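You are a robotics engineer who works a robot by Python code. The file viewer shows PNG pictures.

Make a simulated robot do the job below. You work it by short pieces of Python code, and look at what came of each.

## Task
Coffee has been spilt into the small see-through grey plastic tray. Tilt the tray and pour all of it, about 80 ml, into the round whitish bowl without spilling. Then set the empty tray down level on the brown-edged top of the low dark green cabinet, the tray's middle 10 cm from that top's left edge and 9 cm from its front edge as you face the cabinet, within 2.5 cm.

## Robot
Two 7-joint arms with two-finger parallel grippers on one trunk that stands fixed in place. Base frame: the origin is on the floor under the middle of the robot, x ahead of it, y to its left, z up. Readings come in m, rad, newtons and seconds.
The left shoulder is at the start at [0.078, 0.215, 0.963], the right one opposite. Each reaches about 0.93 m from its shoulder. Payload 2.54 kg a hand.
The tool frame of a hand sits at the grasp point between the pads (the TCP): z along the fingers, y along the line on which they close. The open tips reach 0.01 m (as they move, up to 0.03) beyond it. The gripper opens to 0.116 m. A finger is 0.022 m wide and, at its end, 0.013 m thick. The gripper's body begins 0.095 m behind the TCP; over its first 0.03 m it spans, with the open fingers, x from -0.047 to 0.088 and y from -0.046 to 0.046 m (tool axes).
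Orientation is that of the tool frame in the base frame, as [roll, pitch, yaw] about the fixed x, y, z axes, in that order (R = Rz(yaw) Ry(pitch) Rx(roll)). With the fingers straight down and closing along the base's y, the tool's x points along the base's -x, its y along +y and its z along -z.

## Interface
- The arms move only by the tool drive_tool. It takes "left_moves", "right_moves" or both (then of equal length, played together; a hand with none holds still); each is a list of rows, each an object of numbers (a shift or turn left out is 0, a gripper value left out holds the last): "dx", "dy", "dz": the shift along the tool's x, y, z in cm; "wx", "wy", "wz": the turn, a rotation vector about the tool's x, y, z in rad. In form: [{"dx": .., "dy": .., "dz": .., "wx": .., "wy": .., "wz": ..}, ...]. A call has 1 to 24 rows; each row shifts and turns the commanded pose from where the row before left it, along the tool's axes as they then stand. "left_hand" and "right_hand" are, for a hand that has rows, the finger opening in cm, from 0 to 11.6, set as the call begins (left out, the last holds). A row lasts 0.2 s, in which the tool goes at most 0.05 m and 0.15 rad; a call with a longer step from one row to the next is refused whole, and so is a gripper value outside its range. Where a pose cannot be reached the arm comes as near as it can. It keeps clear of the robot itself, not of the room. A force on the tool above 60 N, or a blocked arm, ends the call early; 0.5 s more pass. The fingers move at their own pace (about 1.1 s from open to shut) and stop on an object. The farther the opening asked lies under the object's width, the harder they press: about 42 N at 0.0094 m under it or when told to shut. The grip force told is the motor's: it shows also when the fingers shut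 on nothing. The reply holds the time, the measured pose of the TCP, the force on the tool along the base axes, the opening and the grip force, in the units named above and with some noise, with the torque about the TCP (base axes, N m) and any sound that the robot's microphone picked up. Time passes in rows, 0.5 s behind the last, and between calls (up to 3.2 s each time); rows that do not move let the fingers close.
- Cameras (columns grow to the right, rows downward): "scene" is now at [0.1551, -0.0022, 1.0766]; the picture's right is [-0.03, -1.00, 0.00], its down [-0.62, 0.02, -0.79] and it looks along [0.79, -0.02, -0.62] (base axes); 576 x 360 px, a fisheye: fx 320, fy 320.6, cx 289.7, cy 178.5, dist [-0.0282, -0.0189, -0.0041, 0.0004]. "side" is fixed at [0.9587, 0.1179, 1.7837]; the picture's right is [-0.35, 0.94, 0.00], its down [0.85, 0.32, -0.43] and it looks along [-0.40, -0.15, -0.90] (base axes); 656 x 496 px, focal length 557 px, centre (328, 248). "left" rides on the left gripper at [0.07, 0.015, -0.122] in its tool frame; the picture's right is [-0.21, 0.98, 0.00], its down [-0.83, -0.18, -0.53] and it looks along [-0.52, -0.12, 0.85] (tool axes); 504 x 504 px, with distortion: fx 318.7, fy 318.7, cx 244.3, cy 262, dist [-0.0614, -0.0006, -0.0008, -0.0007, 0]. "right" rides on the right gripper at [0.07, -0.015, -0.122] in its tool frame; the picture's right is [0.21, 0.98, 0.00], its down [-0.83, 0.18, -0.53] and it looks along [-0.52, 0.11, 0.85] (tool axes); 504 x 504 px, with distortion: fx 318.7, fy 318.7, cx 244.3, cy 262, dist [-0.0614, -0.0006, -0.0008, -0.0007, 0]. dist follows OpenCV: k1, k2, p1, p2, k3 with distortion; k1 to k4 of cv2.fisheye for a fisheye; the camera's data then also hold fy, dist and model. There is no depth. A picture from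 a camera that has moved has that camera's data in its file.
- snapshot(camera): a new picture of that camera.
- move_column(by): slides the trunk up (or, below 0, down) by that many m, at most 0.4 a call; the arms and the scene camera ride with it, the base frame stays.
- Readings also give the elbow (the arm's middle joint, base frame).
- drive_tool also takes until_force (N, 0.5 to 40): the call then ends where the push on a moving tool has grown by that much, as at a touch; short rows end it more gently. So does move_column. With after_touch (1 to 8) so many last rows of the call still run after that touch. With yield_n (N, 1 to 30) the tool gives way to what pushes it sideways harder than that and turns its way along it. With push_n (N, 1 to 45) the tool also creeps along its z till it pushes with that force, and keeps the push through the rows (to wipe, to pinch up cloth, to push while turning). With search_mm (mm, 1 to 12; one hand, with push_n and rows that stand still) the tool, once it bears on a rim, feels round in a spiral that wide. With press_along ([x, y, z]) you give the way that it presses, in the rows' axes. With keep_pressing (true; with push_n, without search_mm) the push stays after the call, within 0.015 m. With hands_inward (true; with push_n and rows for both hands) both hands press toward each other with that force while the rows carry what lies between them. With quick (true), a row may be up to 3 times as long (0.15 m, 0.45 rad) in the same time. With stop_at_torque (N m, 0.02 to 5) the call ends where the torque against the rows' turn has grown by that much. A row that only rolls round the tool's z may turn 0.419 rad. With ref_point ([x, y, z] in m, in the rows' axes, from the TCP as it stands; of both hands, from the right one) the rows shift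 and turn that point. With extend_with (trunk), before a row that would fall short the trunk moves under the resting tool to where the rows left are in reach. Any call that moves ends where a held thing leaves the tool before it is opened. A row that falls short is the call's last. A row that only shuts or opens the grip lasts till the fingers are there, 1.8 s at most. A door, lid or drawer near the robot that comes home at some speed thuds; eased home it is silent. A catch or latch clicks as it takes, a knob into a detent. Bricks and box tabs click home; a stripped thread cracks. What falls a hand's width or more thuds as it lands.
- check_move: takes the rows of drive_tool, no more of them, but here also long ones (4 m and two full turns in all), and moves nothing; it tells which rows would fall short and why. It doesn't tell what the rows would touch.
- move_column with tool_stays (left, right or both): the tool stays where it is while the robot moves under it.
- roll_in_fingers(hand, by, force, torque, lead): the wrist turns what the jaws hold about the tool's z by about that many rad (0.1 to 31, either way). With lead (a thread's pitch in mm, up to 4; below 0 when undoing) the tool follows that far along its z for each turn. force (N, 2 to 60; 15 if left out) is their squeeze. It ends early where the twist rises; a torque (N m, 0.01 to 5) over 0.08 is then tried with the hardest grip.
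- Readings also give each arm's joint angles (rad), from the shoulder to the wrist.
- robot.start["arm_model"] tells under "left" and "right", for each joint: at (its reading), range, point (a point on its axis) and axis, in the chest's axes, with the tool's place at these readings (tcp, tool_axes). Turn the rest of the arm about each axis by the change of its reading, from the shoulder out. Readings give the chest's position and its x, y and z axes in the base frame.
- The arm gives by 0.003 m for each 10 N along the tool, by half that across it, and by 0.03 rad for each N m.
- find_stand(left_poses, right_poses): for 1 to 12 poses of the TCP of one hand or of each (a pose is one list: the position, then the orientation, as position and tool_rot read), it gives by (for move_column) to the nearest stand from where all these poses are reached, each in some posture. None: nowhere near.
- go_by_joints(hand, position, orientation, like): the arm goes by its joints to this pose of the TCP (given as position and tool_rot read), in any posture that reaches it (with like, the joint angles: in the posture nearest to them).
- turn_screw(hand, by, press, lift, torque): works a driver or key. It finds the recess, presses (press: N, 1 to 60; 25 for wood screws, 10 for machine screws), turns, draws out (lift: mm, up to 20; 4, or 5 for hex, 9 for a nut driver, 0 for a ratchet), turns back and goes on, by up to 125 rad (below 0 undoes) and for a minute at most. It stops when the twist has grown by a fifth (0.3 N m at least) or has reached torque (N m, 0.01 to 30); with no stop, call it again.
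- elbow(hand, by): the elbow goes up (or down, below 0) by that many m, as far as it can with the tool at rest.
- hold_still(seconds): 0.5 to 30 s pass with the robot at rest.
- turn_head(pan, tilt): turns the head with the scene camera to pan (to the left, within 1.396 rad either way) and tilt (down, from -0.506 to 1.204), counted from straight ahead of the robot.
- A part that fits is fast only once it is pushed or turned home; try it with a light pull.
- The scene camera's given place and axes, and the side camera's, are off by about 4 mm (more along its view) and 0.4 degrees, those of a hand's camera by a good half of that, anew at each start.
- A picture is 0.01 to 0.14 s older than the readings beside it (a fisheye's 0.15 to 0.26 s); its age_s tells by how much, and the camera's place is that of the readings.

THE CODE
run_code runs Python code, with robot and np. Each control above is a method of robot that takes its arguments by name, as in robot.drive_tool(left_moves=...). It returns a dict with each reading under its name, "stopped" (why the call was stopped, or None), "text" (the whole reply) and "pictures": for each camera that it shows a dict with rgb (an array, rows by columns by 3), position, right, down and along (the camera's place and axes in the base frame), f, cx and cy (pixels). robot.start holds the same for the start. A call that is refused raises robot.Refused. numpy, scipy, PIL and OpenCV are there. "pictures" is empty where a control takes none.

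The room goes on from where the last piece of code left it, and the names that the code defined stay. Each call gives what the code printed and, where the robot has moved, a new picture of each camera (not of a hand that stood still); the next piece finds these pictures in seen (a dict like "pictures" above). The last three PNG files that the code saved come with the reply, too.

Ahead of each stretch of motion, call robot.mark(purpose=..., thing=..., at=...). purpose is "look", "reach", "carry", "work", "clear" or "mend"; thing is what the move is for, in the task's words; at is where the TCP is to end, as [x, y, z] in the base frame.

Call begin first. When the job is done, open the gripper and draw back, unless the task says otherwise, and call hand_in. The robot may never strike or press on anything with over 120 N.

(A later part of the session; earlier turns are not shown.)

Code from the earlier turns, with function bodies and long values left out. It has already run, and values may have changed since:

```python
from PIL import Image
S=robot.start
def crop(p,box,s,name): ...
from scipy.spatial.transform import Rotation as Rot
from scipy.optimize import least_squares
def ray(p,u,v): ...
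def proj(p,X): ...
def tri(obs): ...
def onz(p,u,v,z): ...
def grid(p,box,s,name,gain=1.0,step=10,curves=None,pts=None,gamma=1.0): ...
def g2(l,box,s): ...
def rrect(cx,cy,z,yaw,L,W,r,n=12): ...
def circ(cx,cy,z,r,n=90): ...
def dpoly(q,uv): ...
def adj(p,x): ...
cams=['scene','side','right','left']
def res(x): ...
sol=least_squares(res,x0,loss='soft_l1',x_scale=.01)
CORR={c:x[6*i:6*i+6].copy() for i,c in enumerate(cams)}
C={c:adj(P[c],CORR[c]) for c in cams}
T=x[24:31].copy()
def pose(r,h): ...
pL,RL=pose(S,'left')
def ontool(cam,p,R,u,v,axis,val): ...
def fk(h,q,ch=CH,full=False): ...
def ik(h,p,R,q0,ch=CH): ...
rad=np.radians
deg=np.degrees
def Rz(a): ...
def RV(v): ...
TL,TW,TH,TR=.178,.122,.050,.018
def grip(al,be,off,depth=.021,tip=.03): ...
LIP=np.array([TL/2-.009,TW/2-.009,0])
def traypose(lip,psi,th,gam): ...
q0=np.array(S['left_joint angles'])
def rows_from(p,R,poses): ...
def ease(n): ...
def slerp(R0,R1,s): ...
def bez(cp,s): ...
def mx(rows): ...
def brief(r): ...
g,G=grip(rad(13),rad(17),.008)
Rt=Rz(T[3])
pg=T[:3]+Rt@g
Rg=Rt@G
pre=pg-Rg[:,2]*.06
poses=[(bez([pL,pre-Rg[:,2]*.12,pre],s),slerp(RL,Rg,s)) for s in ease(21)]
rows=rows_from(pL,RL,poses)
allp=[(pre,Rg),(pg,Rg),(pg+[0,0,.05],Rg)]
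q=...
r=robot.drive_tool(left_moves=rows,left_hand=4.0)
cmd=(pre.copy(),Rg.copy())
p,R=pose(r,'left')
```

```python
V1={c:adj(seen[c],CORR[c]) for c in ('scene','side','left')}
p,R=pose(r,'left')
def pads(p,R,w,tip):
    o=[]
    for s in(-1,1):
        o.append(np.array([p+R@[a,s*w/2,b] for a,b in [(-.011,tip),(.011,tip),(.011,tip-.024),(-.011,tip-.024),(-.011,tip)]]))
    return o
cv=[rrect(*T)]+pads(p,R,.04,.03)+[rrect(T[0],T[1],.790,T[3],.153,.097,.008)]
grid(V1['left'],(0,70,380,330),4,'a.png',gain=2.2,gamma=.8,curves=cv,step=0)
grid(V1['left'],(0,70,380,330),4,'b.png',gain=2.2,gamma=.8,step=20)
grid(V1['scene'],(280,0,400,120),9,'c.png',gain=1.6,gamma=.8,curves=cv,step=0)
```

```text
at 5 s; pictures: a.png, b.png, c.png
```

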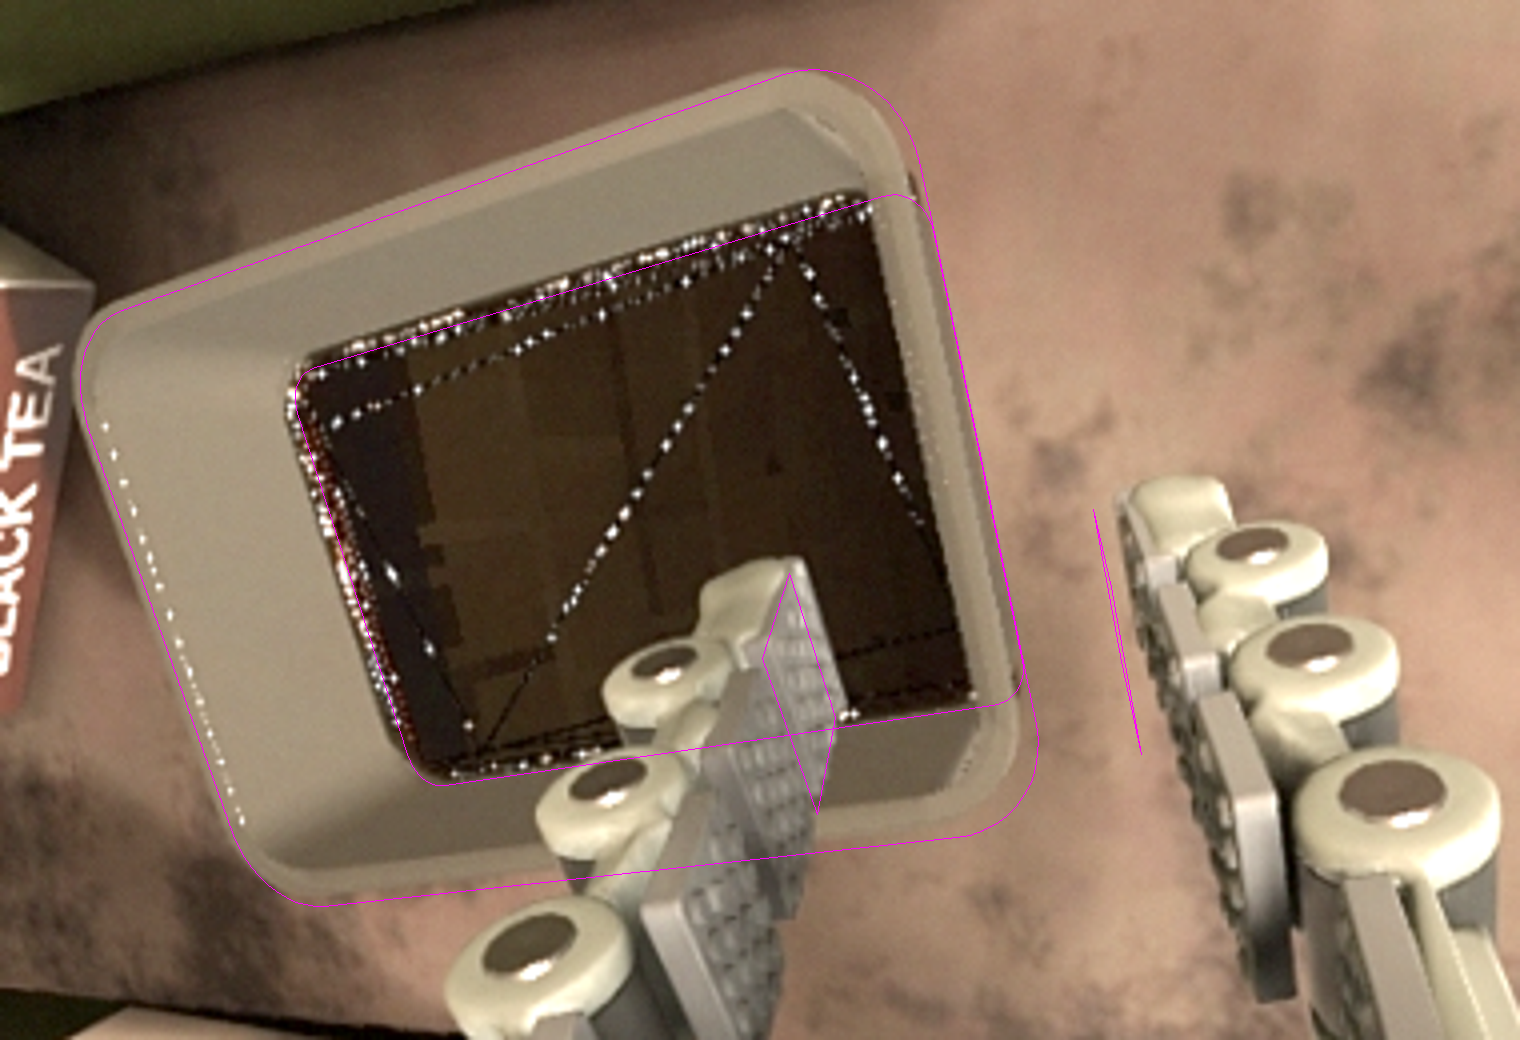

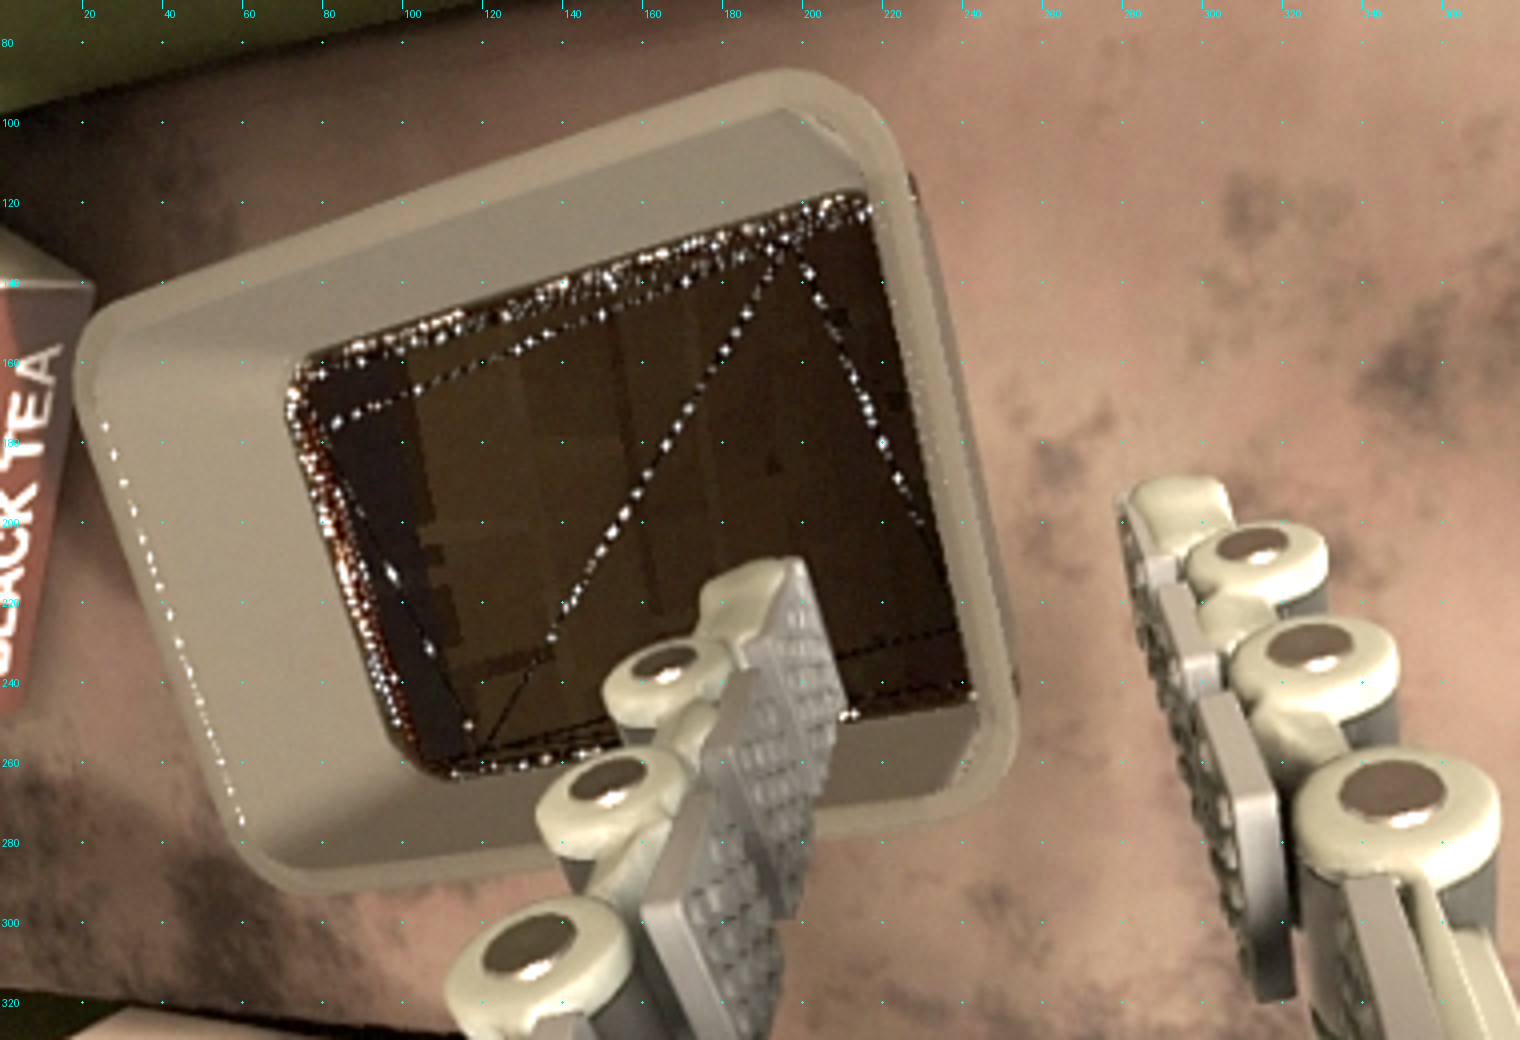

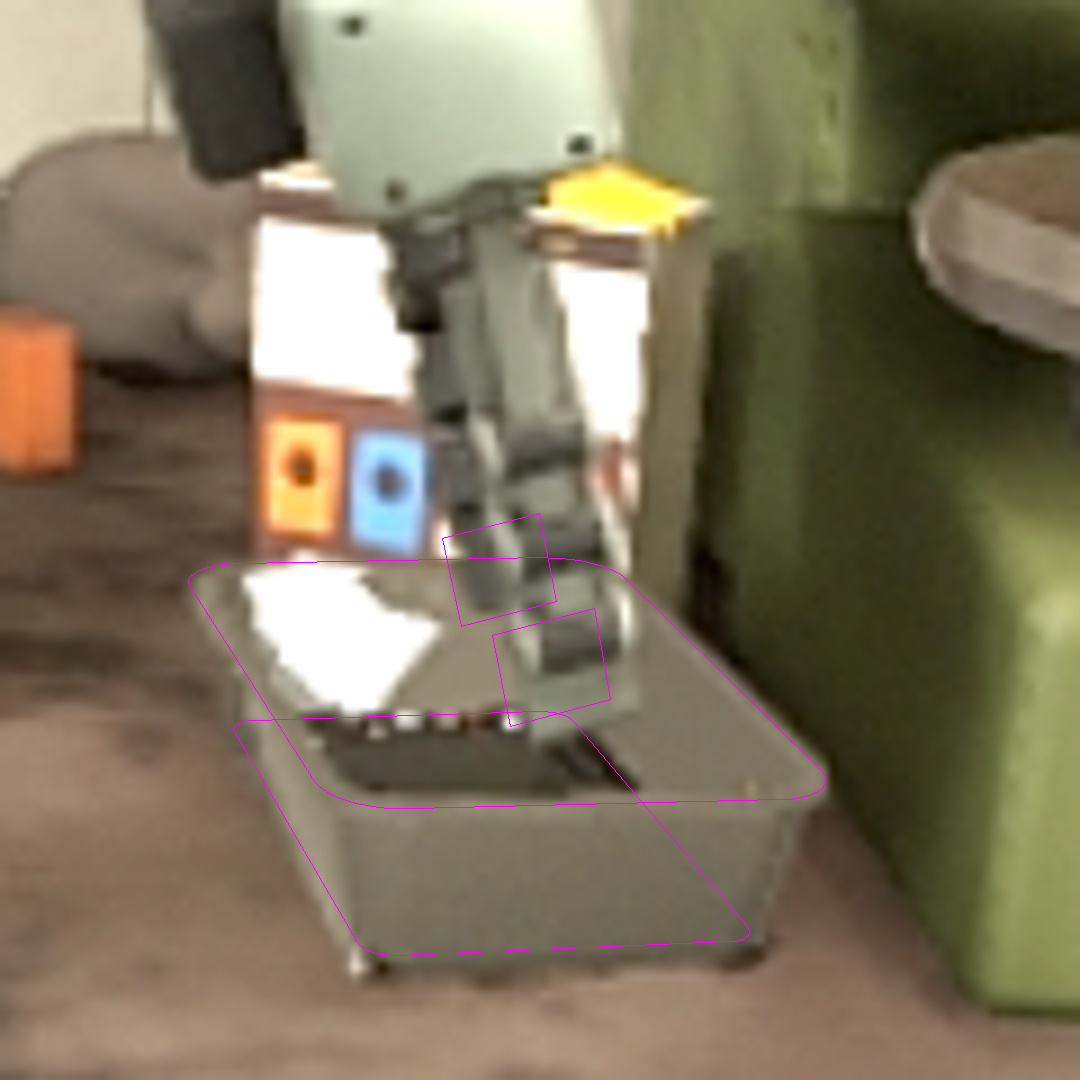

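```python
rim1=g2([(785,68),(850,86),(895,140),(908,200),(960,470),(1017,735),(1000,785),(950,818),(850,832),(520,874),(330,895),(270,880),(235,835),(150,600),(74,385),(85,330),(115,300),(300,232),(500,160),(700,91)],(0,70),4)
L1=seen['left']
def res2(y):
    x=y[:-6]; r0=list(res(x))
    cc=adj(adj(L1,x[18:24]),y[-6:])
    q=proj(cc,rrect(*x[24:31])); r0+=[dpoly(q,uv)/.7 for uv in rim1]
    r0+=list(y[-6:-3]/.0007)+list(y[-3:]/.002)
    return np.array(r0)
sol2=least_squares(res2,np.r_[sol.x,np.zeros(6)],loss='soft_l1',x_scale=.01)
y=sol2.x; print(y[:24].reshape(4,6),y[-6:]); print('tray',y[24:31],'bowl',y[31:35]); print(y[35:-6].reshape(-1,3)); print(np.sqrt(np.mean(sol2.fun**2)),sol2.fun[-26:].round(1))
CORR={c:y[6*i:6*i+6].copy() for i,c in enumerate(cams)}; T=y[24:31].copy(); Bw=y[31:35].copy()
cl=adj(adj(L1,CORR['left']),y[-6:])
Rt=Rz(T[3])
for uv in g2([(785,105),(500,200),(880,250),(975,690),(960,795),(850,808),(500,848),(300,870)],(0,70),4): print('inner rim',Rt.T@(onz(cl,*uv,T[2])-T[:3]))
for uv in g2([(300,362),(860,190),(410,770),(975,700),(287,420)],(0,70),4): print('coffee edge',Rt.T@(onz(cl,*uv,.790)-T[:3]))
for uv in g2([(802,558),(847,712),(754,668)],(0,70),4): print('pad',ontool(cl,p,R,*uv,1,-.02))
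```

```text
[[ 0.002   0.002  -0.0025 -0.0085  0.004  -0.003 ]
 [ 0.0002  0.0007 -0.0026 -0.0041 -0.0011 -0.0004]
 [-0.0005  0.0003  0.0017  0.0016  0.0004  0.0028]
 [ 0.0006  0.0007 -0.0008 -0.0003  0.0018  0.0015]] [ 0.0001  0.0002 -0.0002 -0.0006  0.0001  0.    ]
tray [ 0.8318 -0.1219  0.8289  0.1389  0.1789  0.1233  0.0188] bowl [0.7809 0.1698 0.8464 0.0745]
[[ 0.6286  0.0111  0.7774]
 [ 0.6286  0.0103  0.7552]
 [ 0.6515  0.0448  0.7761]
 [ 0.8839  0.02    0.8493]
 [ 0.8845  0.0186  0.7782]
 [ 0.8882  0.0894  0.7866]
 [ 1.0279  0.0113  0.8472]
 [ 0.8963  0.2186  0.8455]
 [ 1.0391  0.2112  0.8448]
 [ 0.7015 -0.1127  0.7785]
 [ 0.6998 -0.171   0.7794]
 [ 0.6723 -0.1395  0.7792]
 [ 0.7473 -0.0849  0.7829]
 [ 0.7625 -0.1821  0.7822]]
0.6319252331548959 [-1.4 -0.8  0.7  0.1 -1.5  0.3  0.2 -1.  -0.7  1.1  0.9  0.2 -1.1 -1.2
  0.5  0.   0.4  0.9  0.8 -0.2  0.1  0.3 -0.3 -0.3  0.1  0. ]
inner rim [-0.0734 -0.0556  0.    ]
inner rim [-0.0198 -0.0555  0.    ]
inner rim [-0.0834 -0.0315  0.    ]
inner rim [-0.0834  0.0391  0.    ]
inner rim [-0.0767  0.0569  0.    ]
inner rim [-0.0559  0.0568  0.    ]
inner rim [0.0204 0.0564 0.    ]
inner rim [0.0734 0.0559 0.    ]
coffee edge [ 0.0669 -0.0482 -0.0389]
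coffee edge [-0.0689 -0.0483 -0.0389]
coffee edge [ 0.0726  0.046  -0.0389]
coffee edge [-0.0697  0.0492 -0.0389]
coffee edge [ 0.0754 -0.0373 -0.0389]
pad [ 0.0071 -0.02    0.0421]
pad [-0.0169 -0.02    0.04  ]
pad [ 0.0103 -0.02    0.0032]
at 5 s; pictures: none, as the robot has not moved
```

```python
TL,TW=.179,.123
Tc=np.array([T[0]-.001,T[1],.830])
g,G=grip(rad(13),rad(17),.009,depth=.022)
Rt=Rz(T[3]); pg=Tc+Rt@g; Rg=Rt@G
pg_c=pg-np.array([.001,0,-.001])
def go(poses,**kw):
    global cmd
    rows=rows_from(*cmd,poses); a,b=mx(rows); assert a<=5 and b<=.15,(a,b)
    r=robot.drive_tool(left_moves=rows,**kw)
    cmd=(poses[-1][0].copy(),poses[-1][1].copy()) if not r['stopped'] else pose(r,'left')
    p,R=pose(r,'left')
    print('t',r['time_s'],'stop',r['stopped'],'pos',p,'err',(p-cmd[0]).round(4),Rot.from_matrix(R@cmd[1].T).as_rotvec().round(3),'F',r['left_wrist_force'],'M',r['left_wrist_torque'],'w',r['left_gripper_width'],r['left_finger_force'],'q',r['left_joint angles'])
    ex=[l for l in r['text'].split('\n') if not l.startswith(('left','right','time_s','trunk','chest','head'))]
    if ex: print(ex)
    return r
c0,R0=cmd
r=go([(c0+(pg_c-c0)*s,slerp(R0,Rg,s)) for s in ease(7)])
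pic_open=r['pictures']
if r['stopped'] is None and np.linalg.norm(r['left_wrist_force'])<3:
    r=go([cmd]*2,left_hand=0.0)
```

```text
t 6.4 stop None pos [ 0.7428 -0.1226  0.8396] err [0.0009 0.0001 0.0011] [0.001 0.005 0.001] F [-0.2, 0.2, -0.8] M [-0.01, 0.0, 0.0] w 0.0402 0.0 q [1.904, -0.188, -2.157, 0.579, -0.792, 1.162, -0.831]
t 7.5 stop None pos [ 0.7429 -0.1224  0.8397] err [0.001  0.0003 0.0012] [0.001 0.005 0.001] F [-0.4, 0.4, -0.7] M [-0.03, 0.01, 0.02] w 0.0 34.5 q [1.904, -0.188, -2.157, 0.579, -0.792, 1.162, -0.831]
at 7 s; pictures: scene, left, side
```

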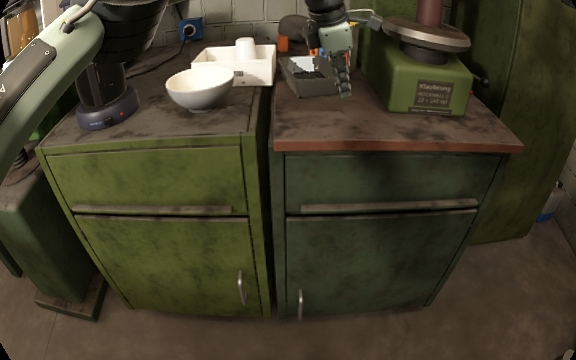

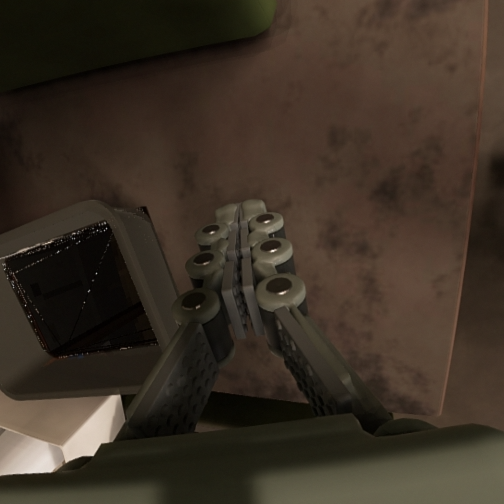

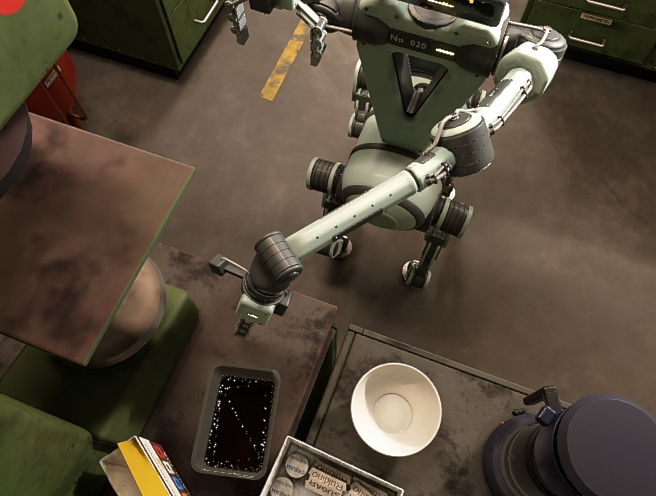

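```python
print(r['text'])
print(pic_open.keys())
A={c:adj(pic_open[c],CORR[c]) for c in pic_open}
V2={c:adj(seen[c],CORR[c]) for c in ('scene','side','left')}
grid(A['left'],(0,100,400,440),3,'a.png',gain=2.2,gamma=.8,step=0,curves=[rrect(*T)])
grid(V2['left'],(0,100,400,440),3,'b.png',gain=2.2,gamma=.8,step=0)
im=Image.new('RGB',(1440,1400))
for i,W in enumerate((A,V2)):
    grid(W['side'],(110,290,350,496),3,'t.png',gain=1.6,gamma=.8,step=0); im.paste(Image.open('t.png'),(720*i,0))
    grid(W['scene'],(260,0,380,125),6,'t.png',gain=1.6,gamma=.8,step=0); im.paste(Image.open('t.png'),(720*i,630))
import os; os.remove('t.png'); im.save('c.png')
```

```text
time_s: 7.5
left_position: [0.7429, -0.1224, 0.8397]
left_tool_rot: [-2.91, -0.288, -1.498]
left_wrist_force: [-0.4, 0.4, -0.7]
left_mean force: [0.19, -0.48, -0.08]
left_wrist_torque: [-0.03, 0.01, 0.02]
left_gripper_width: 0.0
left_finger_force: 34.5
left_joint angles: [1.904, -0.188, -2.157, 0.579, -0.792, 1.162, -0.831]
left_elbow: [0.4046, 0.1346, 1.0615]
right_position: [0.359, -0.193, 1.11]
right_tool_rot: [-3.141, 0.002, 3.139]
right_wrist_force: [-0.8, 0.2, 0.3]
right_mean force: [0.18, -0.3, 0.02]
right_wrist_torque: [-0.03, 0.0, 0.03]
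right_gripper_width: 0.1162
right_finger_force: 0.0
right_joint angles: [-0.195, 2.435, 0.976, 1.733, -0.572, 1.866, -2.276]
right_elbow: [0.1455, -0.4269, 1.2331]
left joints allow a turn about the tool's z of: [2.269, -3.84]
trunk travel left (down, up): [-0.2, 0.089]
chest position: [0.048, -0.0002, 0.9593]
chest axes: [[1.0, 0.0, 0.0], [0.0, 1.0, 0.0], [0.0, 0.0, 1.0]]
head pan, tilt: [-0.024, 0.667]
dict_keys([])
Traceback (most recent call last):
  File "code14", line 6, in <module>
    grid(A['left'],(0,100,400,440),3,'a.png',gain=2.2,gamma=.8,step=0,curves=[rrect(*T)])
         ~^^^^^^^^
KeyError: 'left'
at 7 s; pictures: none, as the robot has not moved
```

```python
grid(V2['left'],(0,120,380,470),4,'a.png',gain=2.2,gamma=.8,step=20)
grid(V2['side'],(90,290,410,496),5,'b.png',gain=1.8,gamma=.8,step=0)
grid(V2['scene'],(240,0,400,130),9,'c.png',gain=1.6,gamma=.8,step=10)
```

```text
at 7 s; pictures: a.png, b.png, c.png
```

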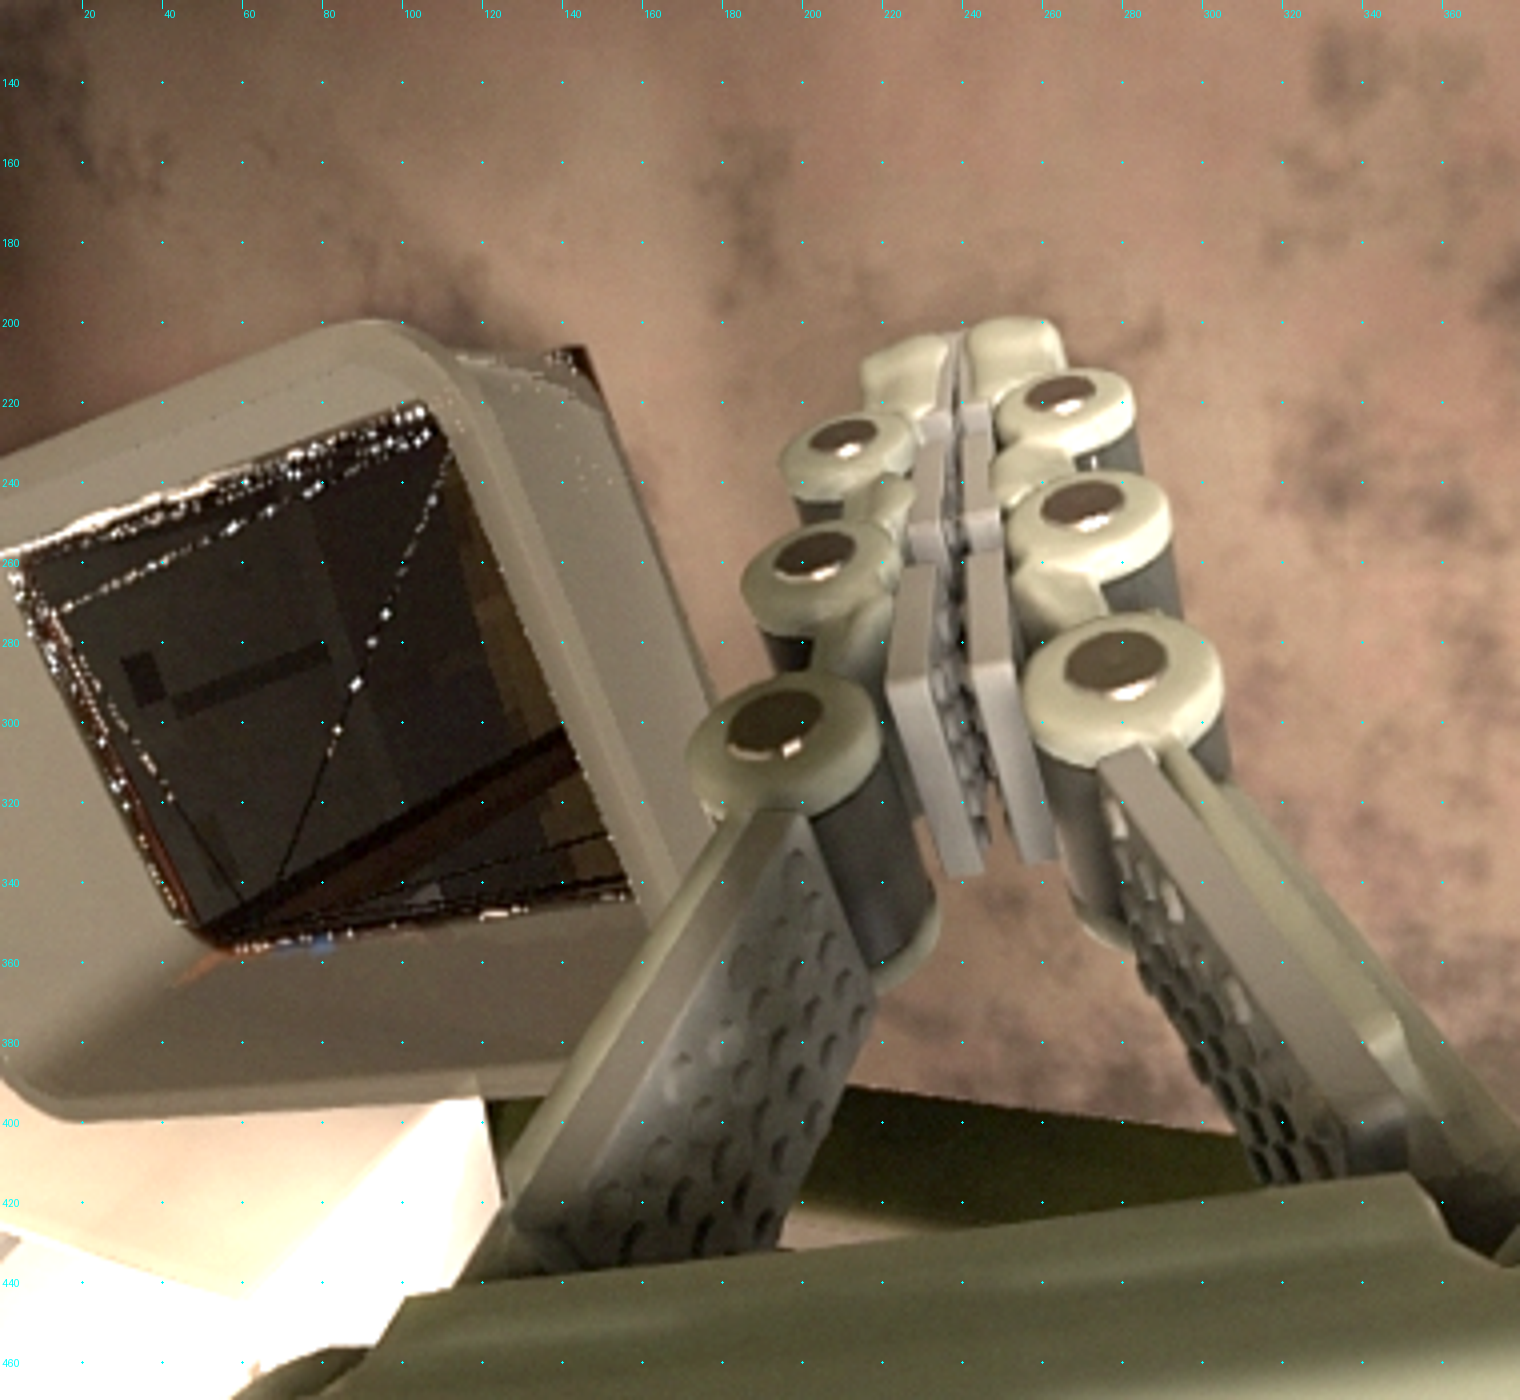

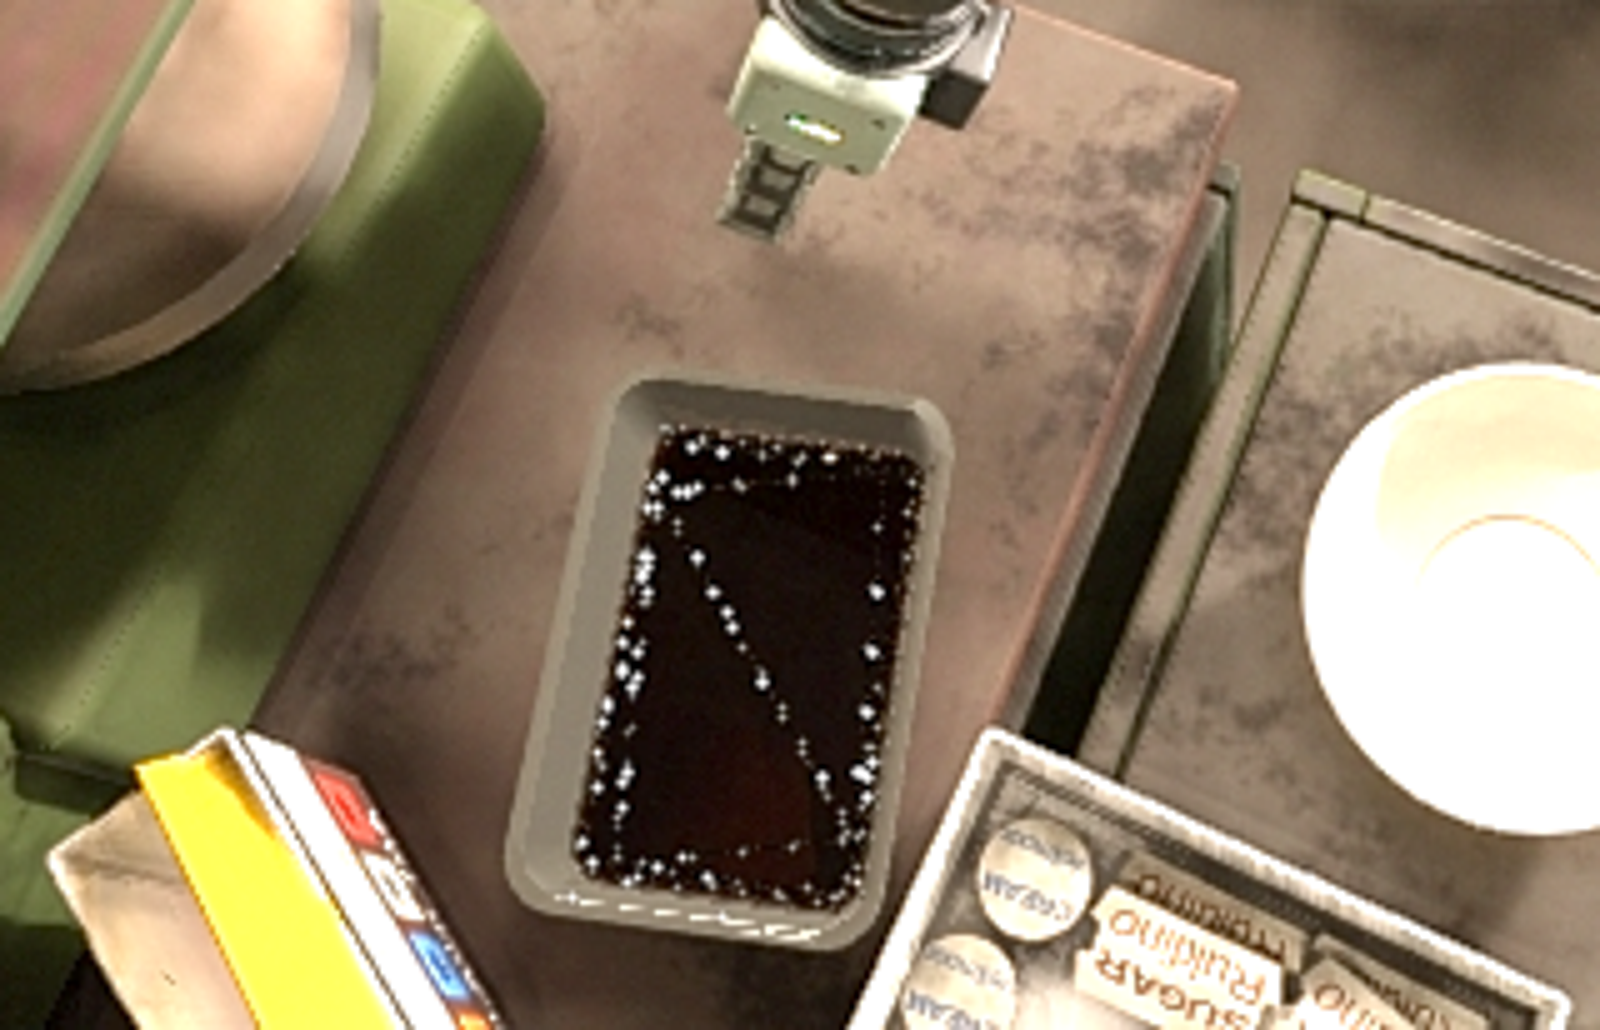

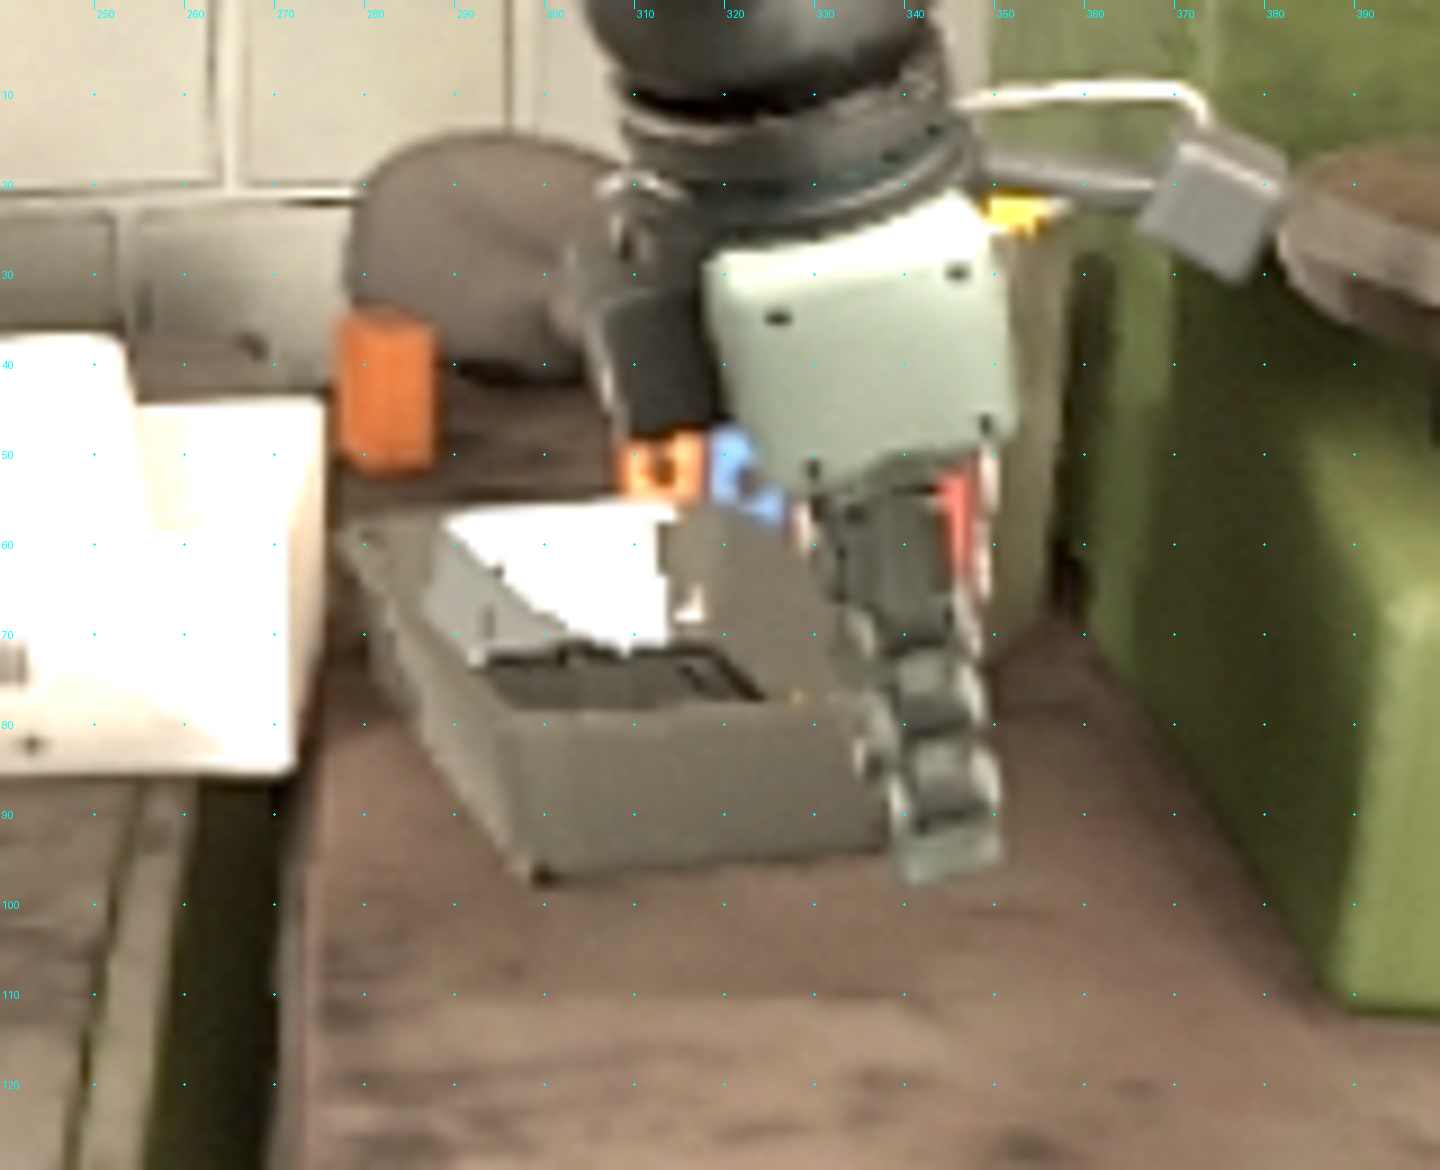

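```python
def fit_tray(obs,p0,R0,free6=False,z=None):
    def mk(v):
        if free6: return p0+v[:3],RV(v[3:6])@R0
        return p0+[v[0],v[1],0],Rz(v[2])@R0
    base=rrect(0,0,0,0,TL,TW,.0188)
    def f(v):
        o,R=mk(v); W=o+base@R.T; r=[]
        for cam,l in obs:
            q=proj(cam,W); r+=[dpoly(q,uv) for uv in l]
        return np.array(r)
    s=least_squares(f,np.zeros(6 if free6 else 3),loss='soft_l1',x_scale=.01)
    print('rms',np.sqrt(np.mean(s.fun**2)).round(2)); return mk(s.x)
def tray_curves(o,R): return [o+rrect(0,0,0,0,TL,TW,.0188)@R.T,o+rrect(0,0,-.049,0,.148,.094,.012)@R.T]
obs=[(V2['side'],g2([(660,369),(780,381),(905,393),(942,408),(955,445),(925,660),(890,890),(875,932),(830,951),(700,935),(560,917),(520,898),(504,855),(550,640),(604,410),(622,380)],(90,290),5)),
 (V2['left'],g2([(0,458),(170,388),(330,325),(380,319),(435,342),(0,1080),(40,1112),(90,1122),(300,1110),(520,1095)],(0,120),4)),
 (V2['scene'],g2([(337,540),(370,515),(560,503),(720,503),(790,575)],(240,0),9))]
o2,R2=fit_tray(obs,np.array([.895,-.078,.829]),Rz(rad(15)))
print(o2,deg(np.arctan2(R2[1,0],R2[0,0])))
o6,R6=fit_tray(obs,o2,R2,True); print(o6,Rot.from_matrix(R6).as_euler('xyz',degrees=True))
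qn=np.array(r['left_joint angles']); CHn=np.array(r['chest position'])
for be in (35,40,45,50):
    g,G=grip(rad(13),rad(be),.012,depth=.024/np.cos(rad(be)))
    pg2=o2+R2@g; Rg2=R2@G
    q,e1,e2=ik('left',pg2,Rg2,qn,CHn); J=fk('left',q,CHn,True)[2]
    print(be,pg2,q.round(2),round(e1,1),'wrist',J[5][0],np.linalg.norm(J[5][0]-J[1][0]).round(3))
    for gam,psi in [(45,45),(35,50)]:
        qq=q.copy()
        for th,z in [(0,.93),(25,.90),(45,.89),(65,.88),(85,.875),(102,.875)]:
            o,Rr=traypose([.78,.162,z],rad(psi),rad(th),rad(gam)); pp=o+Rr@g; RR=Rr@G
            qq,e1,e2=ik('left',pp,RR,qq); J=fk('left',qq,full=True)[2]
            if be==45: print('    ',gam,th,pp.round(3),qq.round(2),round(e1,1),'el',J[3][0].round(2),'wr',J[5][0].round(2))
grid(V2['left'],(0,120,380,470),3,'a.png',gain=2.2,gamma=.8,step=0,curves=tray_curves(o2,R2))
```

```text
rms 0.81
[ 0.8877 -0.07    0.829 ] 13.868763316056897
rms 0.64
[ 0.8879 -0.0702  0.8289] [ 0.872  -0.2384 13.6693]
35 [ 0.8016 -0.0784  0.8296] [ 1.78 -0.01 -2.01  0.56 -0.72  0.97 -1.01] 0.0 wrist [0.7273 0.042  1.0171] 0.674
40 [ 0.8022 -0.0796  0.828 ] [ 1.76  0.05 -1.96  0.62 -0.7   0.91 -1.06] 0.0 wrist [0.7267 0.0574 1.0034] 0.669
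45 [ 0.8031 -0.0814  0.8263] [ 1.72  0.09 -1.91  0.66 -0.68  0.85 -1.12] 0.0 wrist [0.727  0.071  0.9882] 0.665
     45 0 [0.694 0.015 0.927] [ 2.49  0.25 -2.55  1.64 -0.86  0.31  0.01] 0.0 el [0.3  0.29 1.23] wr [0.55 0.11 1.09]
     45 25 [0.694 0.028 0.96 ] [ 2.33  0.59 -2.34  1.71 -0.82  0.17 -0.06] 0.0 el [0.31 0.4  1.16] wr [0.55 0.18 1.07]
     45 45 [0.694 0.056 0.992] [ 2.02  0.86 -1.96  1.73 -0.74  0.16 -0.22] 0.0 el [0.3  0.47 1.06] wr [0.55 0.24 1.04]
     45 65 [0.694 0.097 1.012] [ 1.47  0.98 -1.34  1.74 -0.54  0.19 -0.49] 0.0 el [0.29 0.5  0.95] wr [0.55 0.28 1.  ]
     45 85 [0.694 0.146 1.021] [ 0.93  0.9  -0.73  1.72 -0.35  0.26 -0.71] 0.0 el [0.27 0.48 0.84] wr [0.55 0.32 0.94]
     45 102 [0.694 0.19  1.019] [ 0.66  0.72 -0.4   1.69 -0.24  0.33 -0.81] 0.0 el [0.26 0.44 0.76] wr [0.55 0.33 0.9 ]
     35 0 [0.707 0.008 0.927] [ 2.48  0.19 -2.55  1.6  -0.99  0.34  0.23] 0.0 el [0.3  0.27 1.23] wr [0.56 0.09 1.09]
     35 25 [0.708 0.022 0.965] [ 2.33  0.53 -2.32  1.64 -0.91  0.25  0.14] 0.0 el [0.31 0.38 1.17] wr [0.56 0.16 1.08]
     35 45 [0.711 0.053 1.001] [ 2.09  0.78 -2.    1.64 -0.77  0.25 -0.02] 0.0 el [0.31 0.45 1.09] wr [0.57 0.23 1.07]
     35 65 [0.715 0.098 1.023] [ 1.69  0.94 -1.54  1.63 -0.54  0.28 -0.26] 0.0 el [0.3  0.49 0.99] wr [0.57 0.28 1.03]
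     35 85 [0.719 0.151 1.034] [ 1.23  0.95 -1.04  1.59 -0.27  0.33 -0.49] 0.0 el [0.29 0.49 0.9 ] wr [0.58 0.33 0.98]
     35 102 [0.723 0.198 1.032] [ 0.92  0.87 -0.69  1.55 -0.09  0.39 -0.62] 0.0 el [0.28 0.47 0.83] wr [0.58 0.36 0.93]
50 [ 0.8042 -0.084   0.8244] [ 1.68  0.12 -1.84  0.68 -0.65  0.82 -1.19] 0.0 wrist [0.7281 0.0826 0.9716] 0.663
at 7 s; pictures: a.png
```

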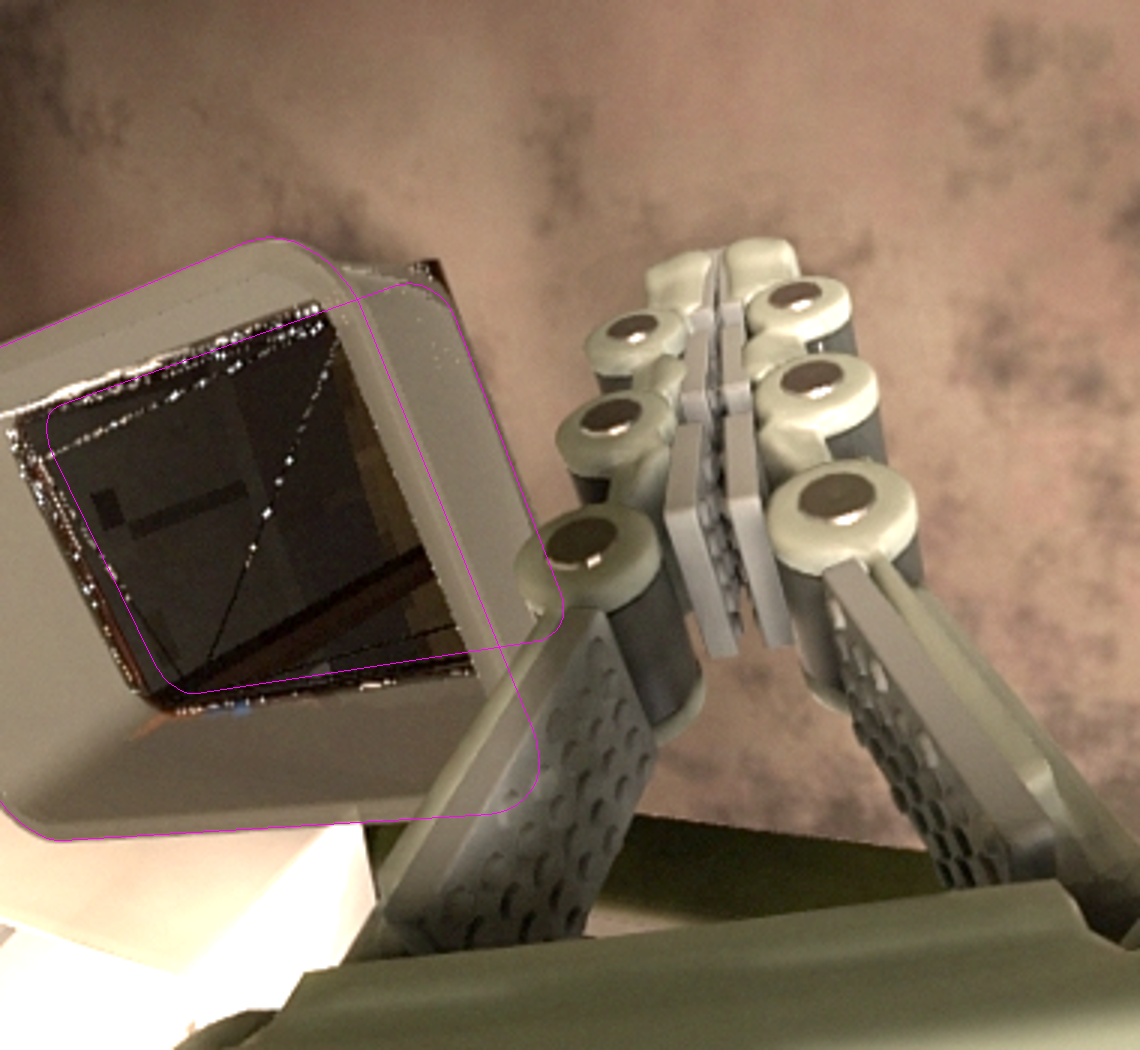

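```python
p,R=pose(r,'left')
X,e=tri([(V2['left'],258,199.5),(V2['scene'],350.7,95.5)]); print('tip corner in tool',R.T@(X-p),e)
g,G=grip(rad(13),rad(35),.014,depth=.031)
pg2=o2+R2@g; Rg2=R2@G
up=R2@np.array([-np.sin(rad(13)),0,np.cos(rad(13))])
bias=np.array([.001,0,.001])
pre2=pg2+up*.04-bias
c0,R0=cmd
poses=[(bez([c0,c0+[-.003,0,.05],pre2+up*.02,pre2],s),slerp(R0,Rg2,s)) for s in ease(10)]
for pp,RR in poses:
    tips=np.array([R2.T@(pp+RR@[a,b,.03]-o2) for a in(-.009,.014) for b in(-.015,-.03)])
    print('inner tip max x',tips[:,0].max().round(3),'min z',tips[:,2].min().round(3))
print(robot.check_move(left_moves=rows_from(*cmd,poses+[(pg2,Rg2)]))['text'])
```

```text
tip corner in tool [0.0123 0.0124 0.0255] [array([ 0.9, -3.1]), array([-0.7, -0.2])]
inner tip max x -0.118 min z -0.014
inner tip max x -0.117 min z -0.005
inner tip max x -0.113 min z 0.007
inner tip max x -0.104 min z 0.017
inner tip max x -0.092 min z 0.023
inner tip max x -0.078 min z 0.024
inner tip max x -0.068 min z 0.021
inner tip max x -0.062 min z 0.016
inner tip max x -0.06 min z 0.013
inner tip max x -0.059 min z 0.012
every row is in reach
at 7 s; pictures: scene, side
```

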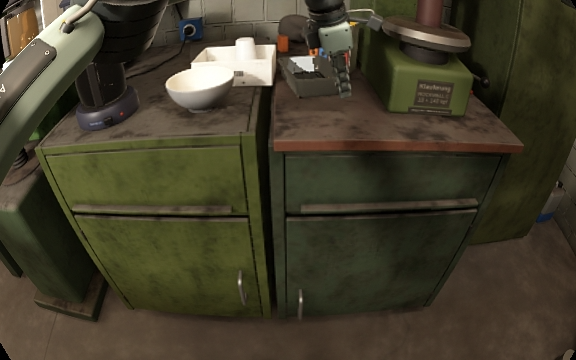

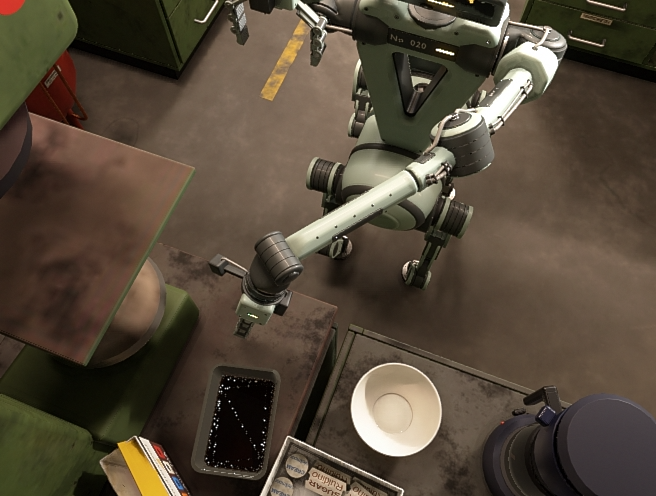

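```python
robot.mark(purpose='mend',thing='grey plastic tray',at=[float(v) for v in pg2])
r=go(poses,left_hand=3.0)
c0,R0=cmd
r=go([(c0+(pg2-bias-c0)*s,Rg2) for s in np.arange(1,9)/8],until_force=4)
```

```text
t 9.8 stop None pos [ 0.791  -0.08    0.8661] err [-0.0009 -0.0005 -0.0001] [-0.001  0.005 -0.002] F [-0.4, 0.7, -0.1] M [-0.01, 0.02, -0.04] w 0.0299 0.0 q [1.847, 0.01, -2.011, 0.613, -0.719, 1.0, -0.965]
t 11.8 stop None pos [ 0.8016 -0.0771  0.8263] err [ 0.001   0.0003 -0.0009] [-0.001  0.005 -0.004] F [0.0, -0.5, -0.3] M [-0.01, -0.04, 0.01] w 0.0299 0.0 q [1.773, -0.007, -2.004, 0.562, -0.731, 0.972, -1.012]
at 12 s; pictures: scene, left, side
```

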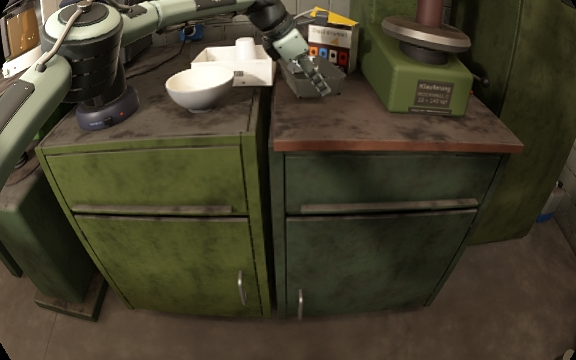

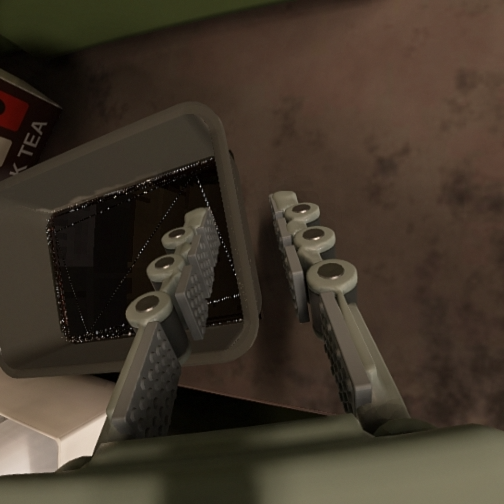

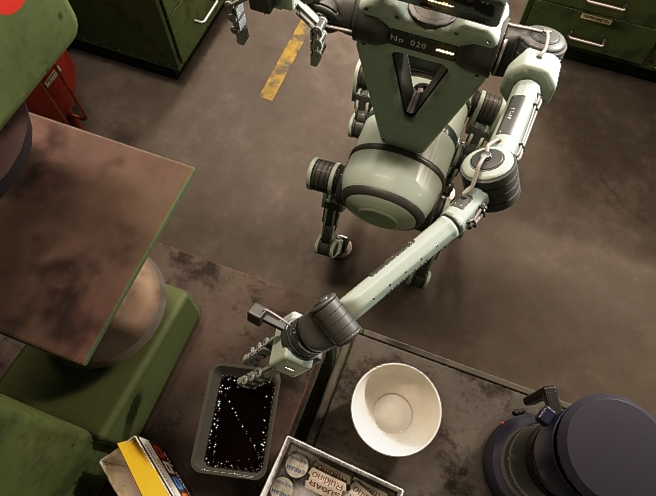

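```python
V3={c:adj(seen[c],CORR[c]) for c in ('scene','side','left')}
robot.mark(purpose='reach',thing='grey plastic tray',at=[float(v) for v in pg2])
r=go([cmd]*2,left_hand=0.68)
V4={c:adj(seen[c],CORR[c]) for c in ('scene','side','left')}
c4=adj(robot.snapshot(camera='left')['pictures']['left'],CORR['left'])
grid(V3['left'],(0,80,380,420),3,'a.png',gain=2.2,gamma=.8,step=0,curves=tray_curves(o2,R2))
grid(c4,(0,80,380,420),3,'b.png',gain=2.2,gamma=.8,step=0,curves=tray_curves(o2,R2))
```

```text
t 13.0 stop None pos [ 0.8004 -0.0771  0.827 ] err [-0.0002  0.0003 -0.0002] [-0.001  0.005 -0.004] F [0.1, 0.5, 0.4] M [0.01, 0.06, 0.02] w 0.0058 0.2 q [1.773, -0.003, -2.004, 0.565, -0.731, 0.972, -1.012]
at 13 s; pictures: scene, left, side, a.png, b.png
```

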